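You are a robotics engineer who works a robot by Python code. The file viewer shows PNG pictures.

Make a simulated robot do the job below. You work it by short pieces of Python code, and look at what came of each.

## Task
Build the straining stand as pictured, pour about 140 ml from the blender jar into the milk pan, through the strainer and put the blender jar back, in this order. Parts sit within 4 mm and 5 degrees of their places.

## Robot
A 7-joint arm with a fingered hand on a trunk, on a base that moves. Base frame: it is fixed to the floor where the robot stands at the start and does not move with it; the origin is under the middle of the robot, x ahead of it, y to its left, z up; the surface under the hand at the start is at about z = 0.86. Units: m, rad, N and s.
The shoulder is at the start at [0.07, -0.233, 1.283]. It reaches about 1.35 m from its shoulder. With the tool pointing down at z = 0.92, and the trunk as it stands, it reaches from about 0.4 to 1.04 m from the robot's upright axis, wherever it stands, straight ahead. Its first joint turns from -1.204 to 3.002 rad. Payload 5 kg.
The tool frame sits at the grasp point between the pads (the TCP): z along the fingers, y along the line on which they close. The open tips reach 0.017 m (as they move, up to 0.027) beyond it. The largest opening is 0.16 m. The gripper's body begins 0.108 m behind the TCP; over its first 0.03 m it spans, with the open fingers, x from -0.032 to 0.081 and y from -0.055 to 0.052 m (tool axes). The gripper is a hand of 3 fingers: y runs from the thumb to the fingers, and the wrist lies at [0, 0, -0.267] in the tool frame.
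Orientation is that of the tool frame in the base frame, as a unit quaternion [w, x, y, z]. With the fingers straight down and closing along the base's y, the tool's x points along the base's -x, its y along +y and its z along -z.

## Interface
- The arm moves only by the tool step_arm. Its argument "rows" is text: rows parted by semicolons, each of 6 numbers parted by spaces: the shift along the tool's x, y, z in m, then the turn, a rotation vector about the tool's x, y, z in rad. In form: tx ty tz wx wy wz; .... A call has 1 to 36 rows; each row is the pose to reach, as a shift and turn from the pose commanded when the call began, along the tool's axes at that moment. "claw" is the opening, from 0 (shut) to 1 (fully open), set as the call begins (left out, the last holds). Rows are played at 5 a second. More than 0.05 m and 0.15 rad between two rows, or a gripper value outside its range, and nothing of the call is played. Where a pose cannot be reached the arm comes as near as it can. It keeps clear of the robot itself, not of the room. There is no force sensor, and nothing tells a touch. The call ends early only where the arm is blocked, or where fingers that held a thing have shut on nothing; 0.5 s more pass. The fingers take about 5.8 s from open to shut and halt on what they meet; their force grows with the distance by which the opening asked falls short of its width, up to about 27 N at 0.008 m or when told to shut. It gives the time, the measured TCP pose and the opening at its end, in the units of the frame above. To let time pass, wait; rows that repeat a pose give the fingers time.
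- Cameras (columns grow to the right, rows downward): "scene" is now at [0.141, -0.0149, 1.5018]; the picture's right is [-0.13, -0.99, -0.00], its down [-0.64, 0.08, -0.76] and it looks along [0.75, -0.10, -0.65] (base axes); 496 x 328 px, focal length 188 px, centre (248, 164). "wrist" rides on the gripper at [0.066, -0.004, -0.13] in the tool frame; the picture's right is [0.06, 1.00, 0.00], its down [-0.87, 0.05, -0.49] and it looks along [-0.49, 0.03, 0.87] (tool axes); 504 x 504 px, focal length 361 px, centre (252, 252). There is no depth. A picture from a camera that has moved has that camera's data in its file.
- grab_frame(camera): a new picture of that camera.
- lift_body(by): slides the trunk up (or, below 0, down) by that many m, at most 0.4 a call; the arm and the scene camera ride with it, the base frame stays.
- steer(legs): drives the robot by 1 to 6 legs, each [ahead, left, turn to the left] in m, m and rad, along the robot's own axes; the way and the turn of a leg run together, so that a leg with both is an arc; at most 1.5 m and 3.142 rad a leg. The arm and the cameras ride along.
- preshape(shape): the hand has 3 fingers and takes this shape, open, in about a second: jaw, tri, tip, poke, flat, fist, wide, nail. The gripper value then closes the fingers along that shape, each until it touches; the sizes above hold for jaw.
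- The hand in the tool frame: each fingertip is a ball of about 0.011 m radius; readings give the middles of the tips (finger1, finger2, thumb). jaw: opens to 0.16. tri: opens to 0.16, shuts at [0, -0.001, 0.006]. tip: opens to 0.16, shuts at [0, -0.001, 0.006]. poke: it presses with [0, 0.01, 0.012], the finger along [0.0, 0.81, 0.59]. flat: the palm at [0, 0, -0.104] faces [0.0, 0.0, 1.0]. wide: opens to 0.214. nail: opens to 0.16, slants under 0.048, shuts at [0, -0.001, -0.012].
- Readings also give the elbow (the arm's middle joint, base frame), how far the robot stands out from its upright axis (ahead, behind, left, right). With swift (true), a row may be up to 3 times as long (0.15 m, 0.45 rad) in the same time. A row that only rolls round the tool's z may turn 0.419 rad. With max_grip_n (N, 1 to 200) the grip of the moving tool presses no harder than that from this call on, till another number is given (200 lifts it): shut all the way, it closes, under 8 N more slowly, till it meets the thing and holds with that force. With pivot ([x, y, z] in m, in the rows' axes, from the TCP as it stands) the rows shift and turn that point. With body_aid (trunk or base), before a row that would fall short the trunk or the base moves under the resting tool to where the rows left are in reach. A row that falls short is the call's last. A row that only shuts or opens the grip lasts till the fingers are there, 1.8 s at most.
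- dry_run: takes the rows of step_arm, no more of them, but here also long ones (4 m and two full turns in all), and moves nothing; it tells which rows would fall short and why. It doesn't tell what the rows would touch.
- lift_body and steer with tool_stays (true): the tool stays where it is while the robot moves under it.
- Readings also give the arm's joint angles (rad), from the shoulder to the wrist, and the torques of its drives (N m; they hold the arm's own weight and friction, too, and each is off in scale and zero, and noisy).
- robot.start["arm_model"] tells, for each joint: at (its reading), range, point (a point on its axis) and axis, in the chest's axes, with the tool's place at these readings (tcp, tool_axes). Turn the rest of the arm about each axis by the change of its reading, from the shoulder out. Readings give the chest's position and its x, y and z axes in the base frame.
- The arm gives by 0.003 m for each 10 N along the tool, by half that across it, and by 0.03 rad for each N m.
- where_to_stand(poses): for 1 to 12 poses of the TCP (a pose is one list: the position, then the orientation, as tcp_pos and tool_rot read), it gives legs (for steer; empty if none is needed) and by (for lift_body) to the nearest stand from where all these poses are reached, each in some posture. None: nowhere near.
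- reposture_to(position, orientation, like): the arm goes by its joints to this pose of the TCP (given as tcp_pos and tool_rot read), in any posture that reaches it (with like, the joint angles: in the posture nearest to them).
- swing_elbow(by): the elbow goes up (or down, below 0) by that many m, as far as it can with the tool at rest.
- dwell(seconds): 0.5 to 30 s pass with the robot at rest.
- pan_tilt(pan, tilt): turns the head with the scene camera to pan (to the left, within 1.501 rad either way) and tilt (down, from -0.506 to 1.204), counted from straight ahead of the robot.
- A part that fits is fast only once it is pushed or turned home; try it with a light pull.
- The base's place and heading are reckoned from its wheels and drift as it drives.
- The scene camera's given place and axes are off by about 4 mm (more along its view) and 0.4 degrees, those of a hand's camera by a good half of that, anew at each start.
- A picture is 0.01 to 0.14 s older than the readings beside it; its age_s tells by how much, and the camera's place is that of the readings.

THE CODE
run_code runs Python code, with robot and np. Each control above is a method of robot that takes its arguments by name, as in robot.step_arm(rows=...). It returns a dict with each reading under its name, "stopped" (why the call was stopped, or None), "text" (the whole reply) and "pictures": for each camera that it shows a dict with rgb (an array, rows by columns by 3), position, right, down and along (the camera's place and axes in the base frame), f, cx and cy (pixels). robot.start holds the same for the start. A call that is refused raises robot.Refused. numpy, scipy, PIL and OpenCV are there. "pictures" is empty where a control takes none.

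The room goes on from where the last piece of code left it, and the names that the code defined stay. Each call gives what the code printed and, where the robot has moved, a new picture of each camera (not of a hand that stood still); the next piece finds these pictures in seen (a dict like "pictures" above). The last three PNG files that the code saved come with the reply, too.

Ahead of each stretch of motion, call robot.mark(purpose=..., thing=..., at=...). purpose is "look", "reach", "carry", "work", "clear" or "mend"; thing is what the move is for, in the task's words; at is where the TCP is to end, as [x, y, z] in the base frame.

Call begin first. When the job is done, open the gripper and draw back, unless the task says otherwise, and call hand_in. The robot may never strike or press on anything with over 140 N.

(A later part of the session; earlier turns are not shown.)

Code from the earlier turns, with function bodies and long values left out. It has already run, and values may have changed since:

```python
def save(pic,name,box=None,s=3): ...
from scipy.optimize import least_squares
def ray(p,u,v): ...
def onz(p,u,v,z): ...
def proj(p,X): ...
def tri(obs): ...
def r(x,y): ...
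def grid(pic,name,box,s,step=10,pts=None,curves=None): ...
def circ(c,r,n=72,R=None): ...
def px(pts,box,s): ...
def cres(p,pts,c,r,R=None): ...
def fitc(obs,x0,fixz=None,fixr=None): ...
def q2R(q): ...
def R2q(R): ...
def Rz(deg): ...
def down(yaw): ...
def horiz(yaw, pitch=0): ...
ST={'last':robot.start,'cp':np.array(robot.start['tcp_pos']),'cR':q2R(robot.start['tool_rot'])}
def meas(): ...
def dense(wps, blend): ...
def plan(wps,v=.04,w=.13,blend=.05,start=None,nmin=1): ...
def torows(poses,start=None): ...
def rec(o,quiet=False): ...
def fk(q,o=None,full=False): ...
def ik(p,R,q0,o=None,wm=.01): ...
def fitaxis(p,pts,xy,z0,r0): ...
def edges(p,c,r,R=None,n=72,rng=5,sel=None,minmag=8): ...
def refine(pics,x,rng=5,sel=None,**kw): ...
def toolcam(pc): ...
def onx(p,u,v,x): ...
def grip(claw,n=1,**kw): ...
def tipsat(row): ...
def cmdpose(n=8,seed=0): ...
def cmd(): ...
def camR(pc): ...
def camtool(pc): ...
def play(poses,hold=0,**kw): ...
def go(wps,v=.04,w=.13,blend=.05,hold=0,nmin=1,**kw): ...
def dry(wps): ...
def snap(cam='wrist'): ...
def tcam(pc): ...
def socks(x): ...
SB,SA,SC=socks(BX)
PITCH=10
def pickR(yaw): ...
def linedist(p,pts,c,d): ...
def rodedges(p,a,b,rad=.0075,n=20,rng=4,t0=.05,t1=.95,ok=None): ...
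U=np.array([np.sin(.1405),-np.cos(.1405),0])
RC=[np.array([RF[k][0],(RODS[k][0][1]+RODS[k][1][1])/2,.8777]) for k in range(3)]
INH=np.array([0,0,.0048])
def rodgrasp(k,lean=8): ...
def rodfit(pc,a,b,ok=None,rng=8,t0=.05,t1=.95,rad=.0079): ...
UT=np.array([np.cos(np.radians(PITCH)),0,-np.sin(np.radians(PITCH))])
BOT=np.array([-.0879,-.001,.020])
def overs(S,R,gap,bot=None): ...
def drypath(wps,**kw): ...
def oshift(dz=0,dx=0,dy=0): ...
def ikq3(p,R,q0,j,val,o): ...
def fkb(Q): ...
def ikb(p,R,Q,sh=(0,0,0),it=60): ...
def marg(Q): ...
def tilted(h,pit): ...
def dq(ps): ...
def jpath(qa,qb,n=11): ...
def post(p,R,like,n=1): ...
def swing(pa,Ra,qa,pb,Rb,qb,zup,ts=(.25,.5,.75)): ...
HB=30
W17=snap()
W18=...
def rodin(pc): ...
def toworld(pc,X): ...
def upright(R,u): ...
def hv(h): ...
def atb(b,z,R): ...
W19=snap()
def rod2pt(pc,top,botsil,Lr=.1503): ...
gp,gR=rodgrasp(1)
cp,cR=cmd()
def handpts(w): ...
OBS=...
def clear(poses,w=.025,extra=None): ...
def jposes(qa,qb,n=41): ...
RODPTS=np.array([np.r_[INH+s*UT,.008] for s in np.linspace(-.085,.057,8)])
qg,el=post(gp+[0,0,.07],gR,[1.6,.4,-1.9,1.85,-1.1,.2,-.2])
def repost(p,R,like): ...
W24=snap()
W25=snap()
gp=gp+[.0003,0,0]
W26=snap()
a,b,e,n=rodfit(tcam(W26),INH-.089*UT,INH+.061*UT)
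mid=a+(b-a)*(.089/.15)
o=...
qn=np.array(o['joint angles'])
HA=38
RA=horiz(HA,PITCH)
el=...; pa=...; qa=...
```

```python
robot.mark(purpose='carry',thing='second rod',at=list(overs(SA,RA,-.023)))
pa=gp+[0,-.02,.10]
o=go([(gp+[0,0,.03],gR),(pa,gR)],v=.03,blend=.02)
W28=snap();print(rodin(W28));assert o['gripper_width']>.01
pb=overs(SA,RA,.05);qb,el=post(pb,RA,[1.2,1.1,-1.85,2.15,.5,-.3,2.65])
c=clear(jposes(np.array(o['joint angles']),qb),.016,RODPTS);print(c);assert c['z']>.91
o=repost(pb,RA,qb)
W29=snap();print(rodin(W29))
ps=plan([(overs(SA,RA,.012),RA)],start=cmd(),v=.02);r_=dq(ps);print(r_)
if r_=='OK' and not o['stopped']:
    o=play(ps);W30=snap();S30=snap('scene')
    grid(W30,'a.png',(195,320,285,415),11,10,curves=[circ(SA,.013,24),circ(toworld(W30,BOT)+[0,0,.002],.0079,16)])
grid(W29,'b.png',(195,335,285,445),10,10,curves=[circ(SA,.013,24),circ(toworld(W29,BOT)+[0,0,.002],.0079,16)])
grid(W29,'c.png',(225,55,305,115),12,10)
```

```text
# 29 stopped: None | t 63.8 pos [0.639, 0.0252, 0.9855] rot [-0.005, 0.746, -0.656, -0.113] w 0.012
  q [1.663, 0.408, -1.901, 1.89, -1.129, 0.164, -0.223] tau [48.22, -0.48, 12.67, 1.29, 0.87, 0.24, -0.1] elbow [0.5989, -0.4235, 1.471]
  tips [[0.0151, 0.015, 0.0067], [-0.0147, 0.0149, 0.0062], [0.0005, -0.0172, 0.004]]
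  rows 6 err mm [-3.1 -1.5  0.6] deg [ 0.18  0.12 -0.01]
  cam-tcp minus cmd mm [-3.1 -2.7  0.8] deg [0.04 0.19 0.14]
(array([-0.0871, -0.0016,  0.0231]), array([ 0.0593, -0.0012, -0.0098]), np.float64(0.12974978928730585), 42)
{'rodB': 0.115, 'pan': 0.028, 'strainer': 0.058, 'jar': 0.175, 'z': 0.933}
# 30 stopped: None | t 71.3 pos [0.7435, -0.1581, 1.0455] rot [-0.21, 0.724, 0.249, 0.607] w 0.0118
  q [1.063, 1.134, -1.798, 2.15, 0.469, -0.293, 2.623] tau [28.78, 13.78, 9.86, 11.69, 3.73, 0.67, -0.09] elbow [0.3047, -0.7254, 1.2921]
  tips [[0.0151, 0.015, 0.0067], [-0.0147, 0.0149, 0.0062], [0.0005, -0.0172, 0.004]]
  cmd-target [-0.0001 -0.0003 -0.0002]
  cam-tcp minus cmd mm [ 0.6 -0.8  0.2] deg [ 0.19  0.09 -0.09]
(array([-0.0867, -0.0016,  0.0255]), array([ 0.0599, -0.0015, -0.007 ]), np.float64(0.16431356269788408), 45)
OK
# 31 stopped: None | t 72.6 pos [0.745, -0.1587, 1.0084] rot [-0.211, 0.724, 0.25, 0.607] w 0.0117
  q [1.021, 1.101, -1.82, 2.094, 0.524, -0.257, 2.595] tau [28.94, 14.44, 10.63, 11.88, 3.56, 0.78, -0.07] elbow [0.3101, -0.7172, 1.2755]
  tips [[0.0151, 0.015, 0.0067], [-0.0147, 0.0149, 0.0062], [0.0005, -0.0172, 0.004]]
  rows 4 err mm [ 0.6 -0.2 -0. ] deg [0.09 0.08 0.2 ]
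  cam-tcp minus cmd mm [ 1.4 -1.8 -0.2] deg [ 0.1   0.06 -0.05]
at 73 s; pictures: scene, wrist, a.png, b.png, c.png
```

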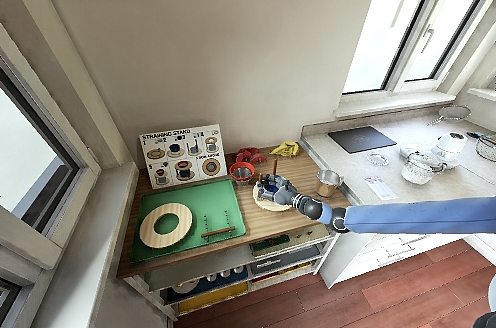

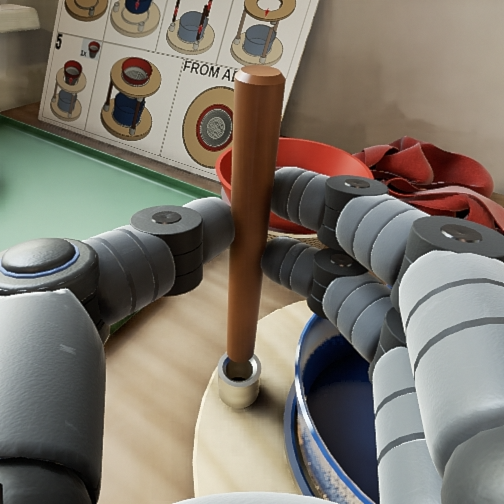

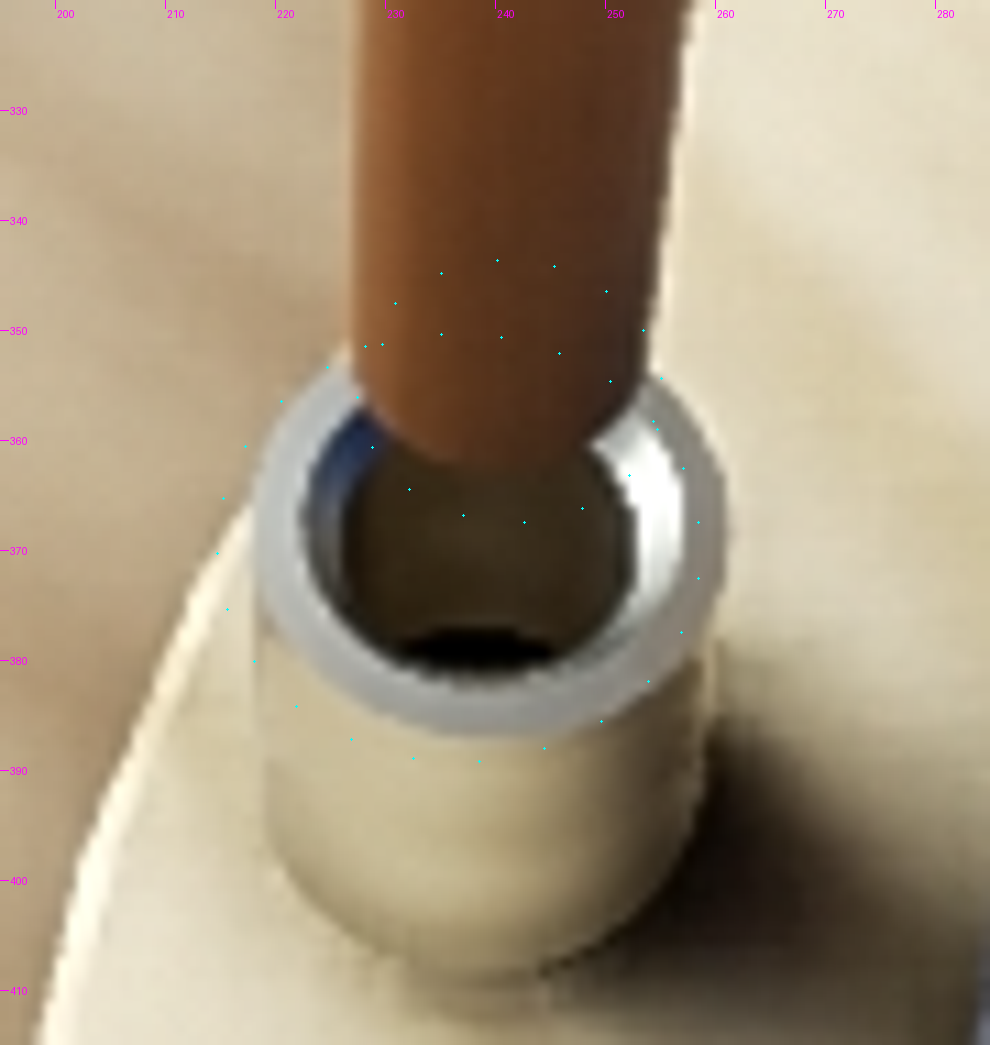

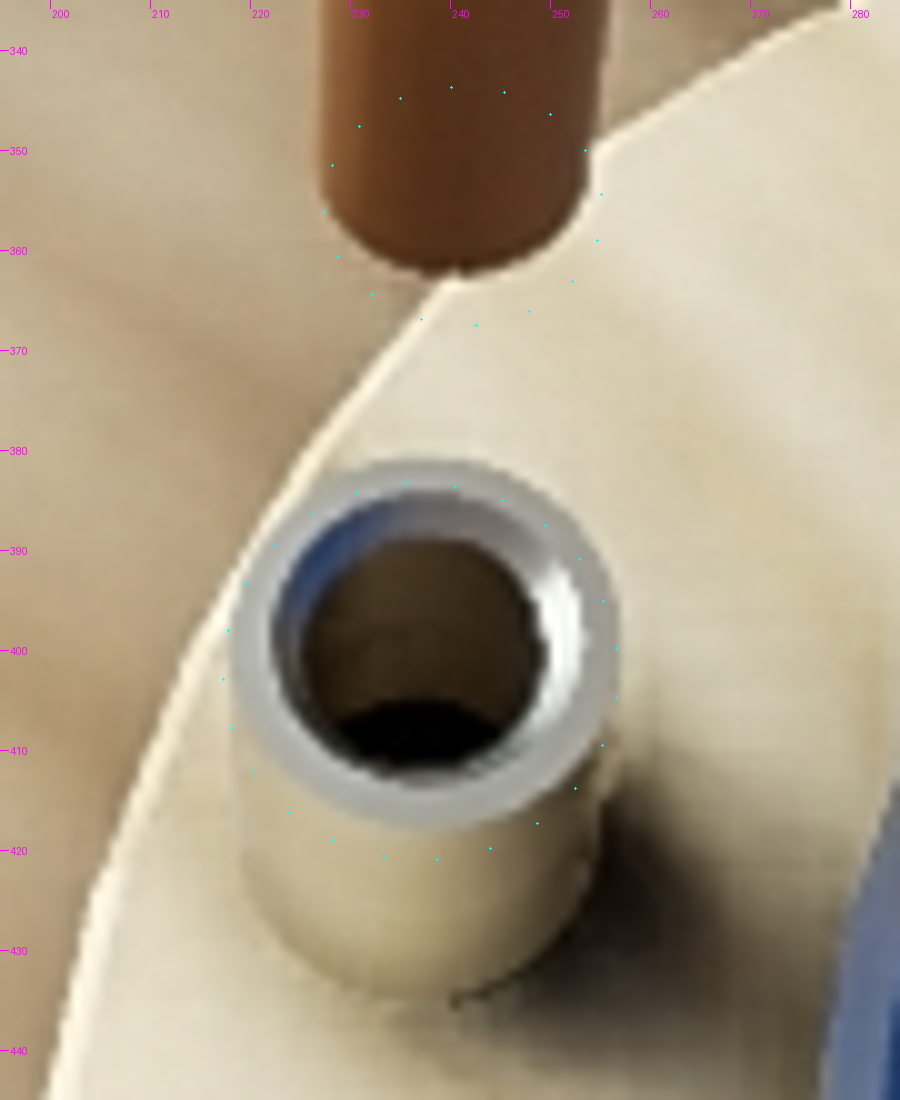

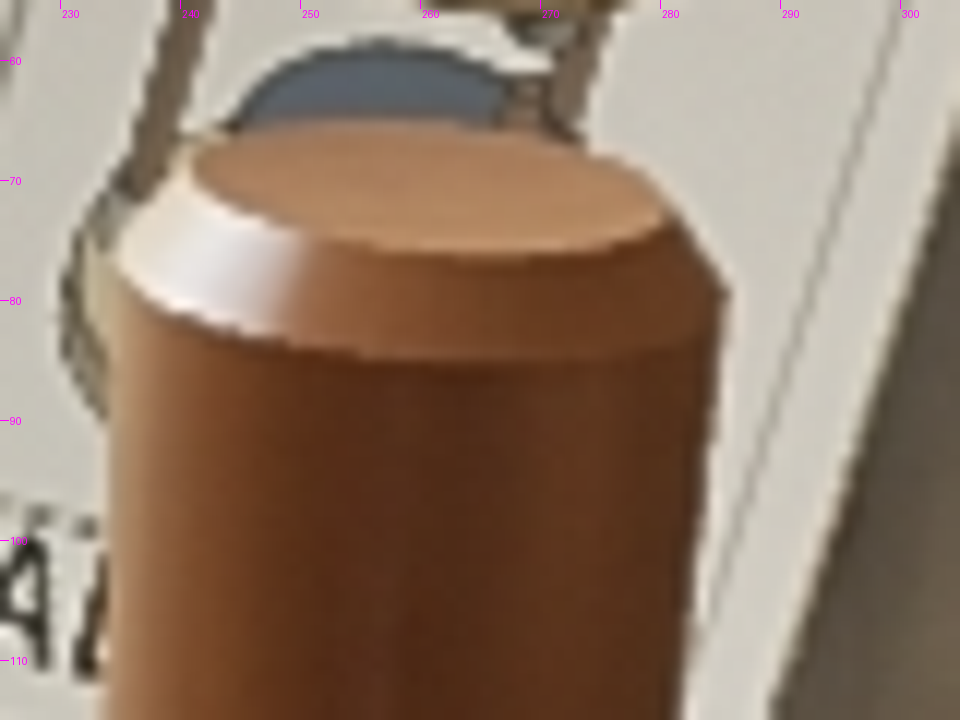

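```python
def rod3(pc,top,wtop,botsil,Lr=.1503):
    T=tcam(pc)
    def f(x):
        t=x[:3];a=np.radians(PITCH)+x[4];u=np.array([np.cos(a),x[3],-np.sin(a)]);n=np.array([np.sin(a),0,np.cos(a)])
        wpx=np.linalg.norm(proj(T,t-.002*u+[0,.00796,0])-proj(T,t-.002*u-[0,.00796,0]))
        return np.r_[proj(T,t)-top,proj(T,t-(Lr-.0019)*u-.0079*n)-botsil,(wpx-wtop)*1,((t-.061*u)[2]-.0058)*400]
    x=least_squares(f,[.06,0,-.005,0,0]).x;a=np.radians(PITCH)+x[4];u=np.array([np.cos(a),x[3],-np.sin(a)])
    return x[:3],x[:3]-Lr*u,u,np.degrees(a)
print(rod3(W17,[264.8,70],50.8,[240.8,365]))
t_,b_,u_,a_=rod3(W29,[260.5,70.7],51.2,[239.8,362.5]);print(t_,b_,u_,a_)
s1=onz(W18,237.5,368.2,.9055);print('rod1 hover offset',Rz(-HB).apply(s1-toworld(W18,rod3(W17,[264.8,70],50.8,[240.8,365])[1])))
s1=onz(W19,241.4,345.8,.9055);print('rod1 in offset',Rz(-HB).apply(s1-toworld(W19,rod3(W17,[264.8,70],50.8,[240.8,365])[1])))
s2=onz(W30,239.5,368.0,.9055);d=s2-toworld(W30,b_);print(Rz(-HA).apply(d))
```

```text
(array([ 0.0605, -0.0001, -0.005 ]), array([-0.0875, -0.0011,  0.0215]), array([ 0.9843,  0.0067, -0.1765]), np.float64(10.168765647109208))
[ 0.0602 -0.0014 -0.0061] [-0.0872 -0.0017  0.0232] [ 0.9808  0.0018 -0.1949] 11.239513606377393
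rod1 hover offset [ 0.0015  0.0016 -0.016 ]
rod1 in offset [-0.0018  0.0004  0.011 ]
[-0.002  -0.0002 -0.0129]
at 73 s; pictures: none, as the robot has not moved
```

```python
cp,cR=cmd();BOT2=b_.copy();b1=cp+cR.apply(BOT2)-.001*hv(HA);R1=upright(cR,u_)
def atb(b,z,R,B): return np.r_[b[:2],z]-R.apply(B)
robot.mark(purpose='work',thing='second rod',at=list(atb(b1,.8825,R1,BOT2)))
o=go([(atb(b1,.910,R1,BOT2),R1),(atb(b1,.897,R1,BOT2),R1)],v=.006,blend=.005)
W31=snap()
if o['joint torques'][4]>2.5:
    o=go([(atb(b1,.8795,R1,BOT2),R1)],v=.007)
    W32=snap()
    grid(W32,'a.png',(195,285,285,380),10,10,curves=[circ(SA,.013,24)])
    grid(W32,'b.png',(225,55,305,115),12,10)
```

```text
# 32 stopped: None | t 73.9 pos [0.7456, -0.1575, 0.9872] rot [-0.205, 0.731, 0.253, 0.6] w 0.0117
  q [1.002, 1.087, -1.82, 2.073, 0.518, -0.257, 2.587] tau [27.14, 14.57, 9.39, 11.85, 3.59, 0.88, -0.16] elbow [0.3115, -0.7141, 1.2652]
  tips [[0.0151, 0.015, 0.0067], [-0.0147, 0.0149, 0.0062], [0.0005, -0.0172, 0.004]]
  rows 6 err mm [0.5 0.3 0.2] deg [-0.14 -0.01 -0.  ]
  cam-tcp minus cmd mm [ 0.9 -1.9 -0.4] deg [-0.16 -0.04 -0.03]
# 33 stopped: None | t 75.4 pos [0.7449, -0.1578, 0.9716] rot [-0.205, 0.73, 0.253, 0.601] w 0.012
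  q [0.977, 1.073, -1.819, 2.047, 0.536, -0.241, 2.574] tau [23.96, 13.31, 7.07, 9.18, 1.8, 0.22, -0.09] elbow [0.3145, -0.7088, 1.258]
  tips [[0.0151, 0.015, 0.0067], [-0.0147, 0.0149, 0.0062], [0.0005, -0.0172, 0.004]]
  rows 5 err mm [-0.2 -0.   2.1] deg [-0.09 -0.16  0.  ]
  cam-tcp minus cmd mm [0.2 0.3 2.1] deg [-0.03 -0.28 -0.08]
at 75 s; pictures: scene, wrist, a.png, b.png
```

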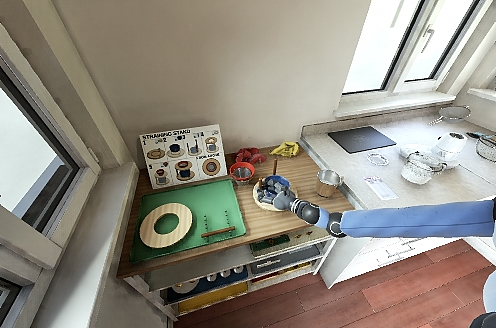

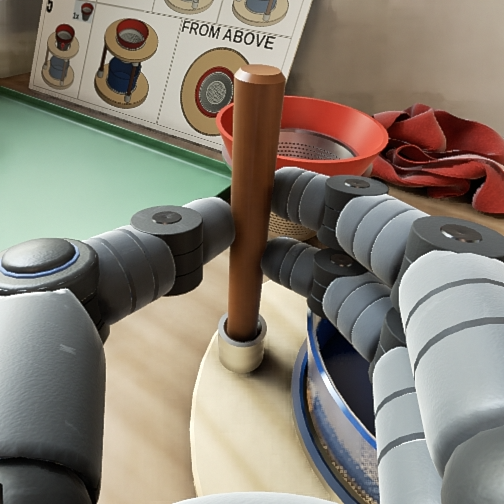

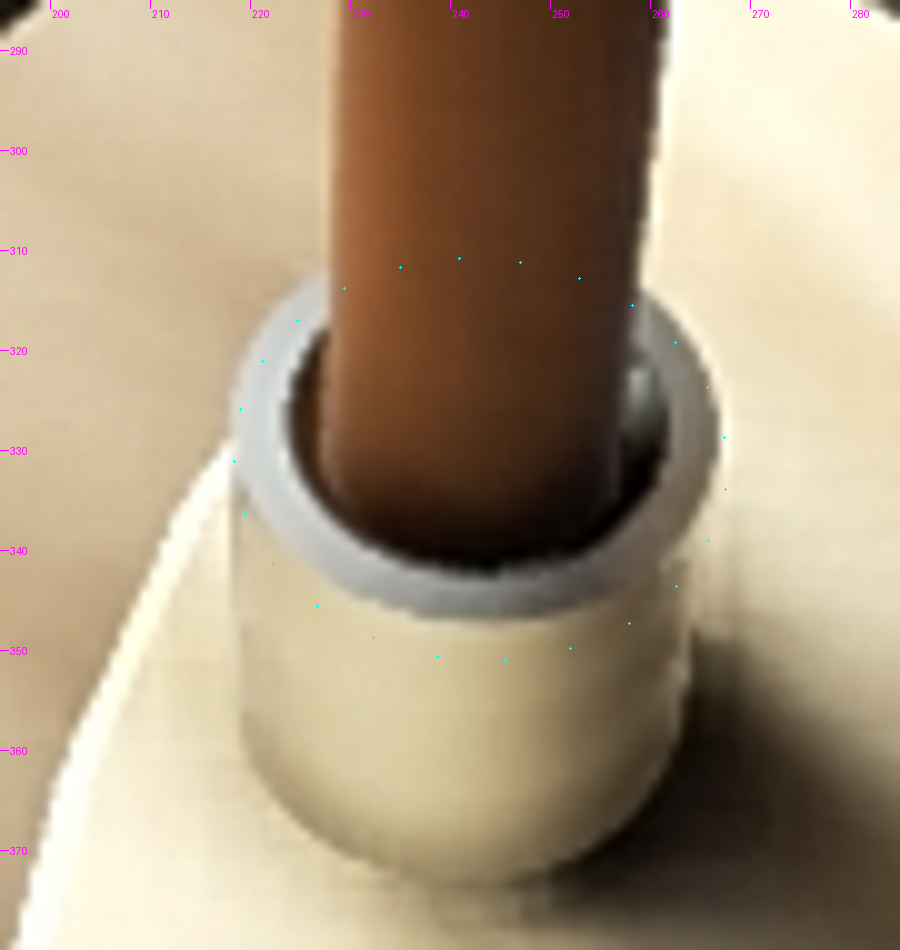

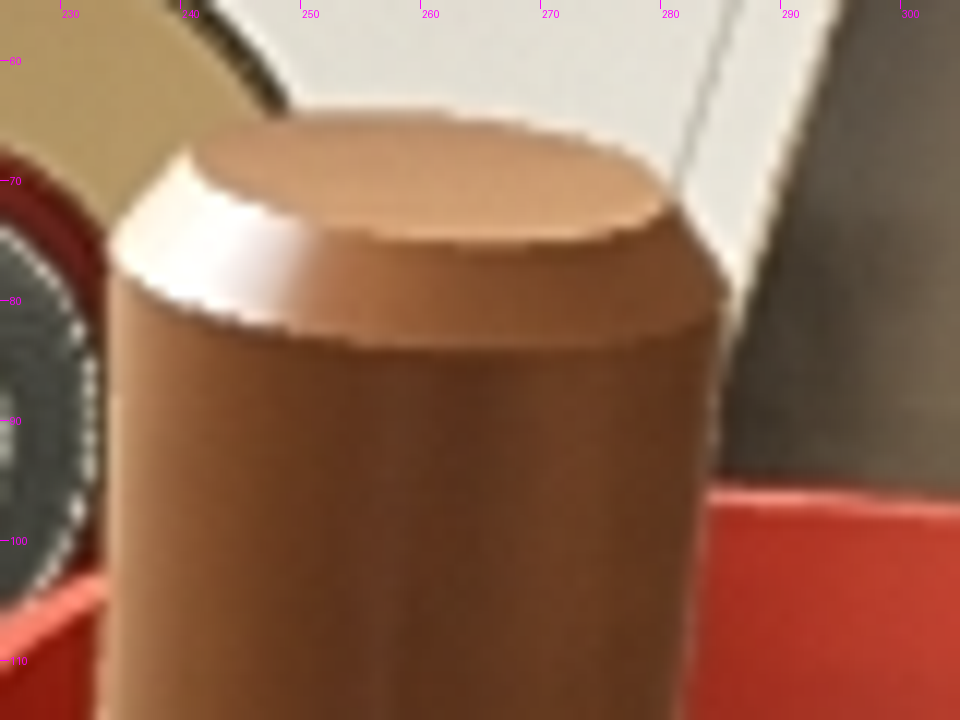

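```python
OBS['rodA']=(SA[:2],.008,1.033)
gp,gR=rodgrasp(2);gp=gp+[.001,0,0];cp,cR=cmd();qn=np.array(o['joint angles'])
qg,el=post(gp+[0,0,.07],gR,[1.6,.4,-1.9,1.95,-1.1,.1,-.2]);print(qg,el)
for back,up in ((.06,.05),(.07,.08),(.08,.08)):
    pa=cp-back*hv(HA)+[0,0,up];qa,_=post(pa,cR,qn);c=clear(jposes(qa,qg));print(back,up,qa,c)
    if c['rodA']>.022 and c['z']>.91: break
assert c['rodA']>.022 and c['z']>.905
robot.mark(purpose='clear',thing='second rod',at=list(pa))
o=play([(cp+[0,0,.001],cR)],hold=1,claw=.028/.16)
W33=snap()
ps=plan([(cp-.035*hv(HA)+[0,0,.025],cR),(pa,cR)],v=.035,start=cmd());assert dq(ps)=='OK'
o=play(ps)
W34=snap()
robot.mark(purpose='reach',thing='third rod',at=list(gp))
c=clear(jposes(np.array(o['joint angles']),qg));print(c);assert c['rodA']>.018
o=repost(gp+[0,0,.07],gR,qg)
W35=snap();S35=snap('scene')
print(rodfit(W35,RC[2]-.075*U,RC[2]+.075*U),RC[2]-.075*U,RC[2]+.075*U)
save(W34,'a.png',None,2)
```

```text
[ 1.6073  0.3865 -1.9016  1.9465 -1.116   0.0843 -0.1572] [ 0.6028 -0.4157  1.4402]
0.06 0.05 [ 0.9965  1.2135 -1.8291  2.1855  0.5163 -0.2315  2.5656] {'rodB': 0.146, 'pan': 0.052, 'strainer': 0.116, 'jar': 0.157, 'rodA': 0.011, 'z': 0.906}
0.07 0.08 [ 1.0284  1.2584 -1.8205  2.2374  0.4805 -0.2473  2.5829] {'rodB': 0.156, 'pan': 0.081, 'strainer': 0.131, 'jar': 0.16, 'rodA': 0.017, 'z': 0.912}
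0.08 0.08 [ 1.0226  1.2757 -1.8255  2.2471  0.4867 -0.2361  2.5757] {'rodB': 0.163, 'pan': 0.081, 'strainer': 0.137, 'jar': 0.157, 'rodA': 0.024, 'z': 0.911}
# 34 stopped: None | t 76.4 pos [0.745, -0.1581, 0.9713] rot [-0.205, 0.731, 0.253, 0.6] w 0.0278
  q [0.993, 1.072, -1.838, 2.049, 0.543, -0.244, 2.58] tau [26.84, 14.62, 10.84, 11.07, 3.58, 0.79, -0.12] elbow [0.3156, -0.7101, 1.2622]
  tips [[0.0158, 0.0224, 0.0064], [-0.0145, 0.0226, 0.0061], [0.0003, -0.0259, 0.0039]]
  rows 2 err mm [-0.1 -0.3  0.8] deg [-0.14 -0.01 -0.  ]
  cam-tcp minus cmd mm [-1.4 -0.6  1.1] deg [-0.15 -0.01 -0.05]
# 35 stopped: None | t 78.2 pos [0.6829, -0.2077, 1.0512] rot [-0.205, 0.731, 0.253, 0.6] w 0.0289
  q [1.037, 1.272, -1.834, 2.243, 0.485, -0.239, 2.576] tau [21.34, 15.08, 8.99, 12.82, 3.5, 0.95, 0.0] elbow [0.2351, -0.7584, 1.3207]
  tips [[0.0158, 0.0236, 0.0062], [-0.0145, 0.0248, 0.005], [0.0003, -0.0259, 0.0039]]
  rows 6 err mm [ 0.9 -0.6  1.7] deg [-0.14 -0.01 -0.  ]
  cam-tcp minus cmd mm [ 1.1 -1.8  1.8] deg [ 0.   -0.06 -0.04]
{'rodB': 0.161, 'pan': 0.083, 'strainer': 0.136, 'jar': 0.156, 'rodA': 0.022, 'z': 0.913}
# 36 stopped: None | t 83.0 pos [0.5973, 0.0401, 0.9549] rot [-0.006, 0.746, -0.656, -0.114] w 0.0291
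  q [1.588, 0.401, -1.876, 1.95, -1.136, 0.07, -0.166] tau [45.41, -0.65, 11.46, 3.29, 0.97, 0.37, 0.0] elbow [0.5968, -0.417, 1.431]
  tips [[0.0158, 0.0236, 0.0062], [-0.0145, 0.0248, 0.005], [0.0003, -0.0259, 0.0039]]
  cmd-target [ 0.0001  0.0006 -0.0002]
  cam-tcp minus cmd mm [ 0.1 -1.6 -0.4] deg [ 0.34  0.19 -0.08]
(array([0.5848, 0.1308, 0.8805]), array([ 0.6058, -0.0177,  0.8806]), np.float64(0.22625977415994225), 80) [0.5835 0.1306 0.8802] [ 0.6045 -0.0179  0.8802]
at 83 s; pictures: scene, wrist, a.png
```

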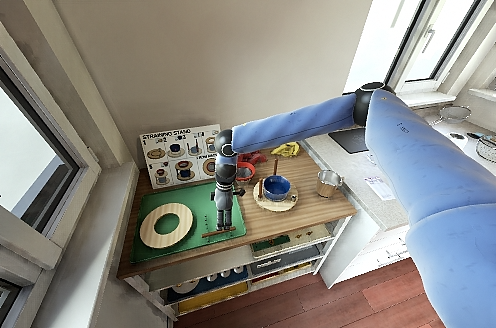

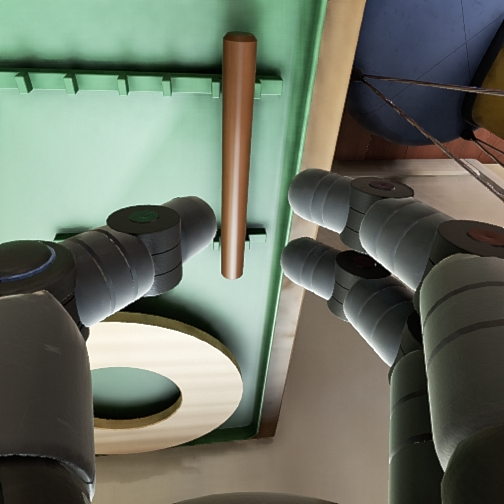

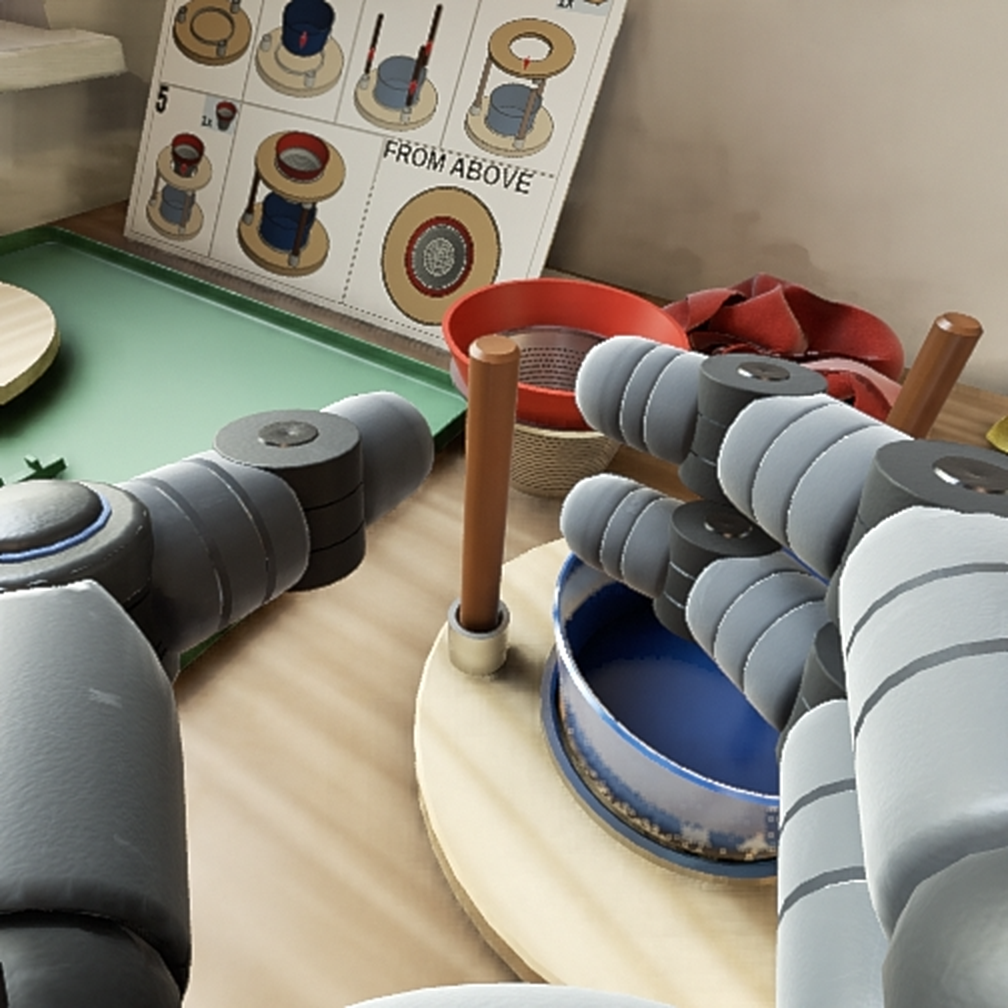

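```python
gp=gp+[.0007,0,0]
o=go([(gp+[0,0,.025],gR),(gp,gR)],v=.018,blend=.015,claw=.022/.16)
W36=snap();a,b,e,n=rodfit(tcam(W36),INH-.089*UT,INH+.061*UT);print(a,b,e,n)
mid=a+(b-a)*(.089/.15);print(mid)
if abs(mid[1])<.003 and mid[2]<.008:
    o=grip(0,max_grip_n=25);W37=snap();print(rodin(W37))
qn=np.array(o['joint angles'])
HC=32
RCo=horiz(HC,PITCH)
for dpa,gap,back in (([0,-.02,.10],.05,0),([-.03,-.05,.10],.05,.03),([-.04,-.05,.10],.05,.06),([-.02,-.05,.10],.06,.08),([0,-.03,.2],.17,0)):
    pa=gp+dpa;qa,_=post(pa,gR,qn);pb=overs(SC,RCo,gap)-back*hv(HC);qb,el=post(pb,RCo,[1.2,1.3,-1.95,2.15,.6,-.2,2.65])
    print(dpa,gap,back,qb,el,clear(jposes(qa,qb),.016,RODPTS))
```

```text
# 37 stopped: None | t 84.6 pos [0.5981, 0.0404, 0.8868] rot [-0.006, 0.745, -0.657, -0.114] w 0.0209
  q [1.504, 0.384, -1.915, 1.883, -1.094, 0.0, -0.227] tau [45.03, -0.43, 10.71, 4.09, 0.97, 0.17, -0.07] elbow [0.5999, -0.4128, 1.3838]
  tips [[0.0149, 0.022, 0.0063], [-0.0148, 0.0207, 0.0061], [0.0002, -0.0219, 0.0047]]
  rows 6 err mm [-0.4 -0.4  1.9] deg [ 0.33  0.15 -0.18]
  cam-tcp minus cmd mm [ 2.6 -0.2  3. ] deg [ 0.25  0.06 -0.25]
[-0.0873  0.0014  0.0224] [ 0.0603  0.0011 -0.0047] 0.17525959844670244 80
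[0.0003 0.0012 0.0063]
# 38 stopped: None | t 85.8 pos [0.5994, 0.0416, 0.8854] rot [-0.006, 0.745, -0.657, -0.114] w 0.0128
  q [1.503, 0.384, -1.915, 1.883, -1.094, 0.002, -0.227] tau [47.14, 0.54, 11.85, 5.73, 0.86, 0.09, -0.01] elbow [0.6024, -0.409, 1.3842]
  tips [[0.0143, 0.016, 0.0056], [-0.0151, 0.0152, 0.006], [-0.0002, -0.0159, 0.0045]]
  cam-tcp minus cmd mm [ 0.1 -0.1  2.2] deg [ 0.25  0.1  -0.14]
(array([-0.0875, -0.    ,  0.0214]), array([ 0.0593,  0.0001, -0.0103]), np.float64(0.23348807277177863), 43)
[0, -0.02, 0.1] 0.05 0 [ 1.1769  1.3809 -1.9897  2.1343  0.5526 -0.1152  2.6908] [ 0.1957 -0.7778  1.365 ] {'rodB': 0.114, 'pan': -0.012, 'strainer': 0.066, 'jar': 0.045, 'rodA': -0.013, 'z': 0.928}
[-0.03, -0.05, 0.1] 0.05 0.03 [ 1.1634  1.4307 -2.0045  2.1591  0.5658 -0.0805  2.6721] [ 0.1693 -0.7841  1.3738] {'rodB': 0.14, 'pan': -0.01, 'strainer': 0.099, 'jar': 0.047, 'rodA': 0.003, 'z': 0.928}
[-0.04, -0.05, 0.1] 0.05 0.06 [ 1.1493  1.4804 -2.0198  2.1807  0.5782 -0.0423  2.6547] [ 0.1429 -0.789   1.3833] {'rodB': 0.161, 'pan': 0.008, 'strainer': 0.118, 'jar': 0.053, 'rodA': 0.022, 'z': 0.926}
[-0.02, -0.05, 0.1] 0.06 0.08 [ 1.1537  1.5276 -2.0238  2.2071  0.5662 -0.0198  2.6498] [ 0.1189 -0.7924  1.3942] {'rodB': 0.171, 'pan': 0.014, 'strainer': 0.119, 'jar': 0.067, 'rodA': 0.024, 'z': 0.929}
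[0, -0.03, 0.2] 0.17 0 [ 1.3521  1.5072 -1.9055  2.2708  0.312  -0.1796  2.8069] [ 0.1394 -0.791   1.4053] {'rodB': 0.119, 'pan': 0.108, 'strainer': 0.12, 'jar': 0.133, 'rodA': 0.019, 'z': 1.04}
at 86 s; pictures: scene, wrist
```

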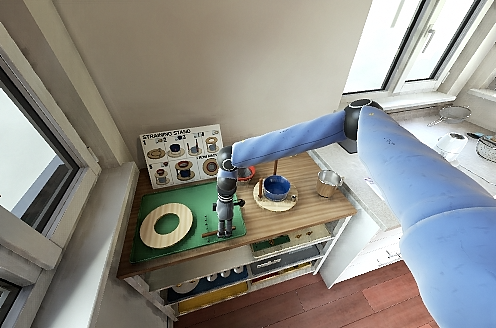

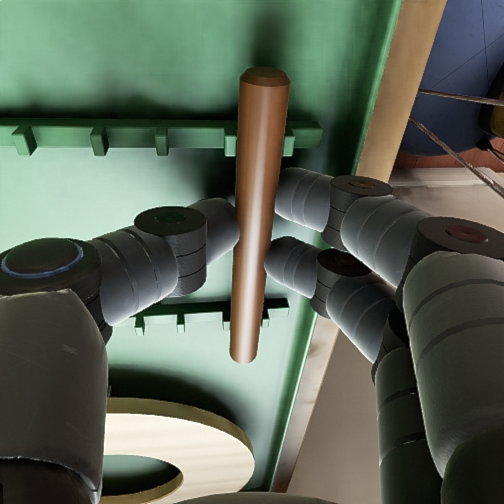

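```python
pa=gp+[-.055,-.07,.12];qa,_=post(pa,gR,qn);pb=overs(SC,RCo,.07)-.065*hv(HC);qb,el=post(pb,RCo,[1.2,1.3,-1.95,2.15,.6,-.2,2.65])
c=clear(jposes(qa,qb),.016,RODPTS);print(qa,qb,el,c);assert c['rodA']>.03 and c['pan']>.02
robot.mark(purpose='carry',thing='third rod',at=list(overs(SC,RCo,-.023)))
ps=plan([(gp+[0,0,.04],gR),(pa,gR)],v=.035,blend=.02,start=cmd());assert dq(ps)=='OK'
o=play(ps)
W38=snap();print(rodin(W38));assert o['gripper_width']>.01
c=clear(jposes(np.array(o['joint angles']),qb),.016,RODPTS);print(c);assert c['z']>.91 and c['rodA']>.025
o=repost(pb,RCo,qb)
W39=snap();print(rodin(W39))
ps=plan([(overs(SC,RCo,.035),RCo),(overs(SC,RCo,.012),RCo)],start=cmd(),v=.025,blend=.02);r_=dq(ps);print(r_,clear(ps,.016,RODPTS))
if r_=='OK' and not o['stopped']:
    o=play(ps);W40=snap();S40=snap('scene')
    grid(W40,'a.png',(195,320,285,415),11,10,curves=[circ(SC,.013,24),circ(toworld(W40,BOT)+[0,0,.002],.0079,16)])
    grid(W40,'c.png',(225,55,305,115),12,10)
save(W39,'b.png',None,2)
```

```text
[ 1.6469  0.5514 -1.847   2.1674 -1.1804  0.079  -0.101 ] [ 1.1751  1.5157 -2.0095  2.2111  0.5407 -0.0458  2.6645] [ 0.1263 -0.7916  1.393 ] {'rodB': 0.168, 'pan': 0.02, 'strainer': 0.13, 'jar': 0.068, 'rodA': 0.031, 'z': 0.949}
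Traceback (most recent call last):
  File "code54", line 3, in <module>
    c=clear(jposes(qa,qb),.016,RODPTS);print(qa,qb,el,c);assert c['rodA']>.03 and c['pan']>.02
                                                                ^^^^^^^^^^^^^^^^^^^^^^^^^^^^^^
AssertionError
at 86 s; pictures: none, as the robot has not moved
```

```python
pa=gp+[-.055,-.07,.12];qa,_=post(pa,gR,qn);pb=overs(SC,RCo,.082)-.068*hv(HC);qb,el=post(pb,RCo,[1.2,1.3,-1.95,2.15,.6,-.2,2.65])
c=clear(jposes(qa,qb),.016,RODPTS);print(qa,qb,el,c);assert c['rodA']>.028 and c['pan']>.02
robot.mark(purpose='carry',thing='third rod',at=list(overs(SC,RCo,-.023)))
ps=plan([(gp+[0,0,.04],gR),(pa,gR)],v=.035,blend=.02,start=cmd());assert dq(ps)=='OK'
o=play(ps)
W38=snap();print(rodin(W38));assert o['gripper_width']>.01
c=clear(jposes(np.array(o['joint angles']),qb),.016,RODPTS);print(c);assert c['z']>.91 and c['rodA']>.022
o=repost(pb,RCo,qb)
W39=snap();print(rodin(W39))
ps=plan([(overs(SC,RCo,.035),RCo),(overs(SC,RCo,.012),RCo)],start=cmd(),v=.025,blend=.02);r_=dq(ps);print(r_,clear(ps,.016,RODPTS))
if r_=='OK' and not o['stopped']:
    o=play(ps);W40=snap();S40=snap('scene')
    grid(W40,'a.png',(195,320,285,415),11,10,curves=[circ(SC,.013,24),circ(toworld(W40,BOT)+[0,0,.002],.0079,16)])
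    grid(W40,'c.png',(225,55,305,115),12,10)
save(W39,'b.png',None,2)
```

```text
[ 1.6469  0.5514 -1.847   2.1674 -1.1804  0.079  -0.101 ] [ 1.191   1.5368 -2.0026  2.2286  0.5172 -0.0477  2.6717] [ 0.1161 -0.7929  1.3984] {'rodB': 0.172, 'pan': 0.027, 'strainer': 0.133, 'jar': 0.078, 'rodA': 0.033, 'z': 0.957}
# 39 stopped: None | t 87.9 pos [0.543, -0.0299, 1.0049] rot [-0.004, 0.748, -0.654, -0.111] w 0.0127
  q [1.649, 0.543, -1.847, 2.159, -1.183, 0.08, -0.105] tau [42.7, 1.57, 10.39, 2.49, 0.88, 0.31, 0.02] elbow [0.5685, -0.4931, 1.4624]
  tips [[0.0143, 0.016, 0.0056], [-0.0151, 0.0152, 0.006], [-0.0002, -0.0159, 0.0045]]
  rows 7 err mm [-0.5 -0.7  0. ] deg [-0.03  0.    0.33]
  cam-tcp minus cmd mm [ 0.5 -0.1  0.4] deg [-0.02  0.05  0.31]
(array([-0.0856, -0.0039,  0.0302]), array([ 0.0593,  0.0005, -0.0102]), np.float64(0.529736536616576), 42)
{'rodB': 0.172, 'pan': 0.027, 'strainer': 0.132, 'jar': 0.078, 'rodA': 0.032, 'z': 0.957}
# 40 stopped: None | t 95.6 pos [0.6623, -0.3628, 1.0788] rot [-0.18, 0.736, 0.212, 0.617] w 0.0127
  q [1.065, 1.527, -1.857, 2.225, 0.497, -0.056, 2.674] tau [13.88, 17.58, 8.16, 9.66, 3.87, 0.65, -0.18] elbow [0.1173, -0.7928, 1.3918]
  tips [[0.0143, 0.016, 0.0056], [-0.0151, 0.0152, 0.006], [-0.0002, -0.0159, 0.0045]]
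  cmd-target [ 0.0001 -0.0001  0.0004]
  cam-tcp minus cmd mm [ 0.8 -1.  -0.2] deg [0.1  0.1  0.14]
(array([-0.0873, -0.0007,  0.0223]), array([ 0.0598,  0.0002, -0.0075]), np.float64(0.17924742139602268), 43)
OK {'rodB': 0.144, 'pan': 0.021, 'strainer': 0.218, 'jar': 0.031, 'rodA': 0.134, 'z': 0.915}
# 41 stopped: None | t 97.1 pos [0.7171, -0.3263, 1.0085] rot [-0.18, 0.735, 0.212, 0.618] w 0.0125
  q [1.075, 1.333, -1.937, 2.079, 0.593, -0.094, 2.667] tau [19.97, 16.4, 9.23, 10.1, 3.78, 0.88, -0.1] elbow [0.2086, -0.7713, 1.3427]
  tips [[0.0143, 0.016, 0.0056], [-0.0151, 0.0152, 0.006], [-0.0002, -0.0159, 0.0045]]
  rows 6 err mm [-1.5  0.2  0.1] deg [ 0.21 -0.06  0.3 ]
  cam-tcp minus cmd mm [-1.  -1.9  0.7] deg [ 0.12 -0.03  0.19]
at 97 s; pictures: scene, wrist, a.png, c.png, b.png
```

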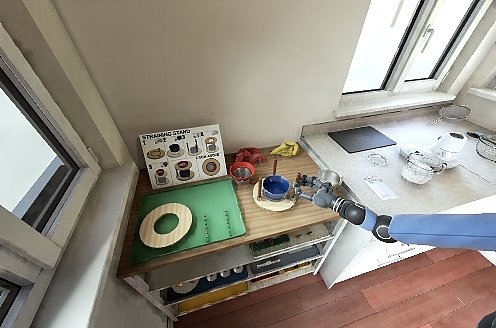

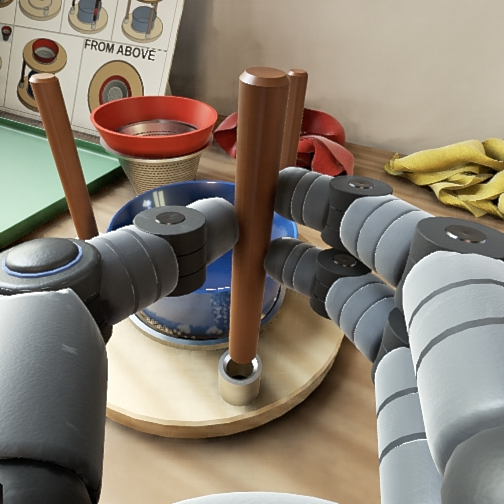

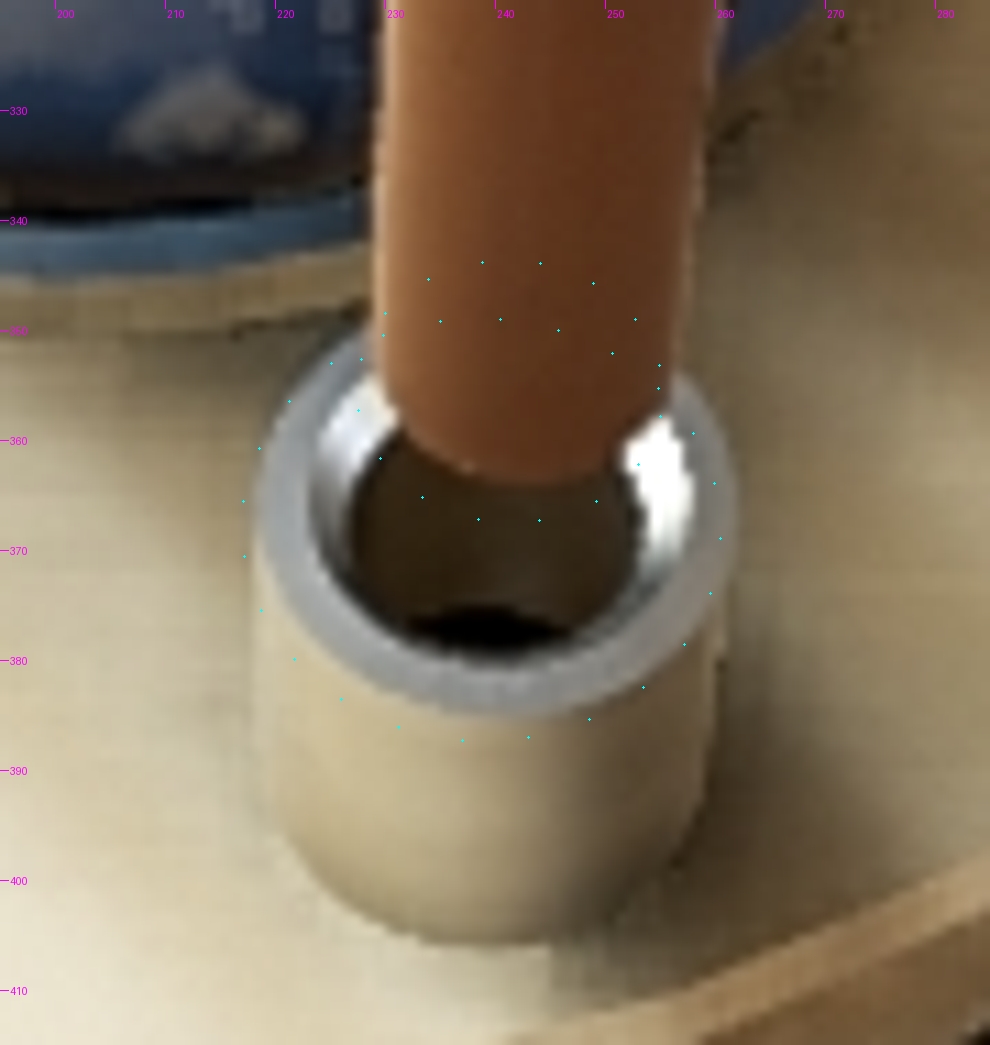

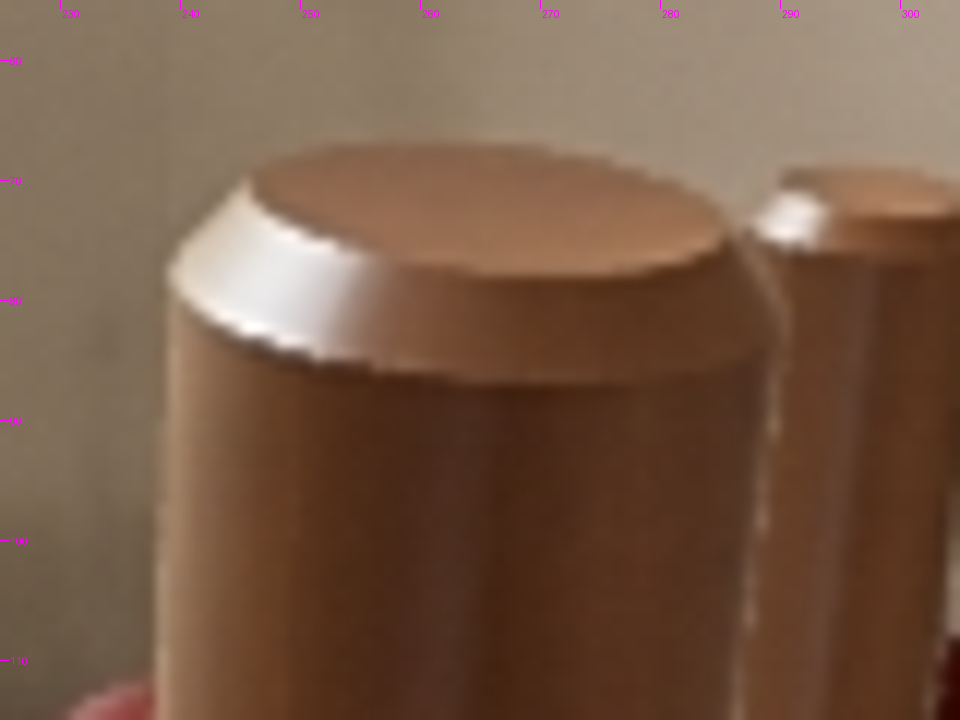

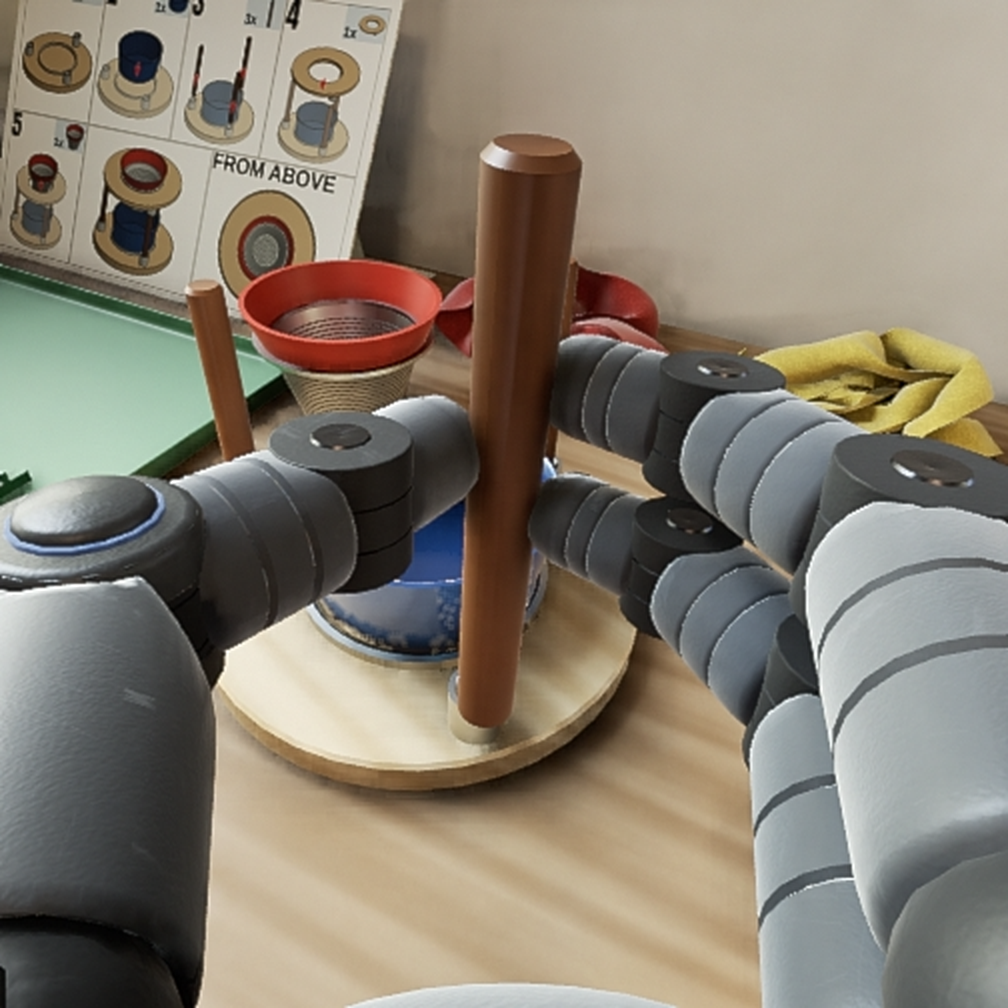

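```python
t_,b_,u_,a_=rod3(W40,[265.7,72.4],51.6,[242.6,364.0]);print(t_,b_,u_,a_)
s2=onz(W40,240.2,366.3,.9055);d=Rz(-HC).apply(s2-toworld(W40,b_));print(d)
assert np.linalg.norm(d[:2])<.004
cp,cR=cmd();BOT3=b_.copy();b1=cp+cR.apply(BOT3)+Rz(HC).apply([d[0]+.0005,d[1]*.7,0]);R1=upright(cR,u_)
robot.mark(purpose='work',thing='third rod',at=list(atb(b1,.8825,R1,BOT3)))
o=go([(atb(b1,.910,R1,BOT3),R1),(atb(b1,.897,R1,BOT3),R1)],v=.006,blend=.005)
W41=snap()
if o['joint torques'][4]>2.5:
    o=go([(atb(b1,.8795,R1,BOT3),R1)],v=.007)
    W42=snap()
    grid(W42,'a.png',(195,285,285,380),10,10,curves=[circ(SC,.013,24)])
    grid(W42,'b.png',(225,55,305,115),12,10)
```

```text
[ 0.0599  0.0002 -0.0069] [-0.0875 -0.0001  0.0225] [ 0.9807  0.0019 -0.1957] 11.285282040656215
[ 0.0004  0.001  -0.0135]
# 42 stopped: None | t 98.5 pos [0.7206, -0.3247, 0.9867] rot [-0.174, 0.745, 0.212, 0.608] w 0.0125
  q [1.058, 1.311, -1.934, 2.058, 0.586, -0.113, 2.665] tau [22.97, 17.16, 9.69, 10.87, 3.8, 0.55, -0.07] elbow [0.2193, -0.7686, 1.3335]
  tips [[0.0143, 0.016, 0.0056], [-0.0151, 0.0152, 0.006], [-0.0002, -0.0159, 0.0045]]
  rows 6 err mm [-0.1 -0.5 -0.5] deg [ 0.03  0.32 -0.16]
  cam-tcp minus cmd mm [ 0.6 -0.4 -0.3] deg [-0.03  0.32 -0.05]
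# 43 stopped: None | t 99.8 pos [0.7201, -0.3236, 0.9734] rot [-0.174, 0.744, 0.212, 0.61] w 0.0125
  q [1.031, 1.293, -1.934, 2.032, 0.611, -0.101, 2.66] tau [16.9, 16.65, 3.99, 6.11, 0.95, -0.5, -0.13] elbow [0.2216, -0.7618, 1.3256]
  tips [[0.0143, 0.016, 0.0056], [-0.0151, 0.0152, 0.006], [-0.0002, -0.0159, 0.0045]]
  rows 5 err mm [-0.6  0.6  3.7] deg [ 0.1   0.08 -0.18]
  cam-tcp minus cmd mm [ 0.6 -1.6  2.7] deg [ 0.14 -0.02 -0.14]
at 100 s; pictures: scene, wrist, a.png, b.png
```

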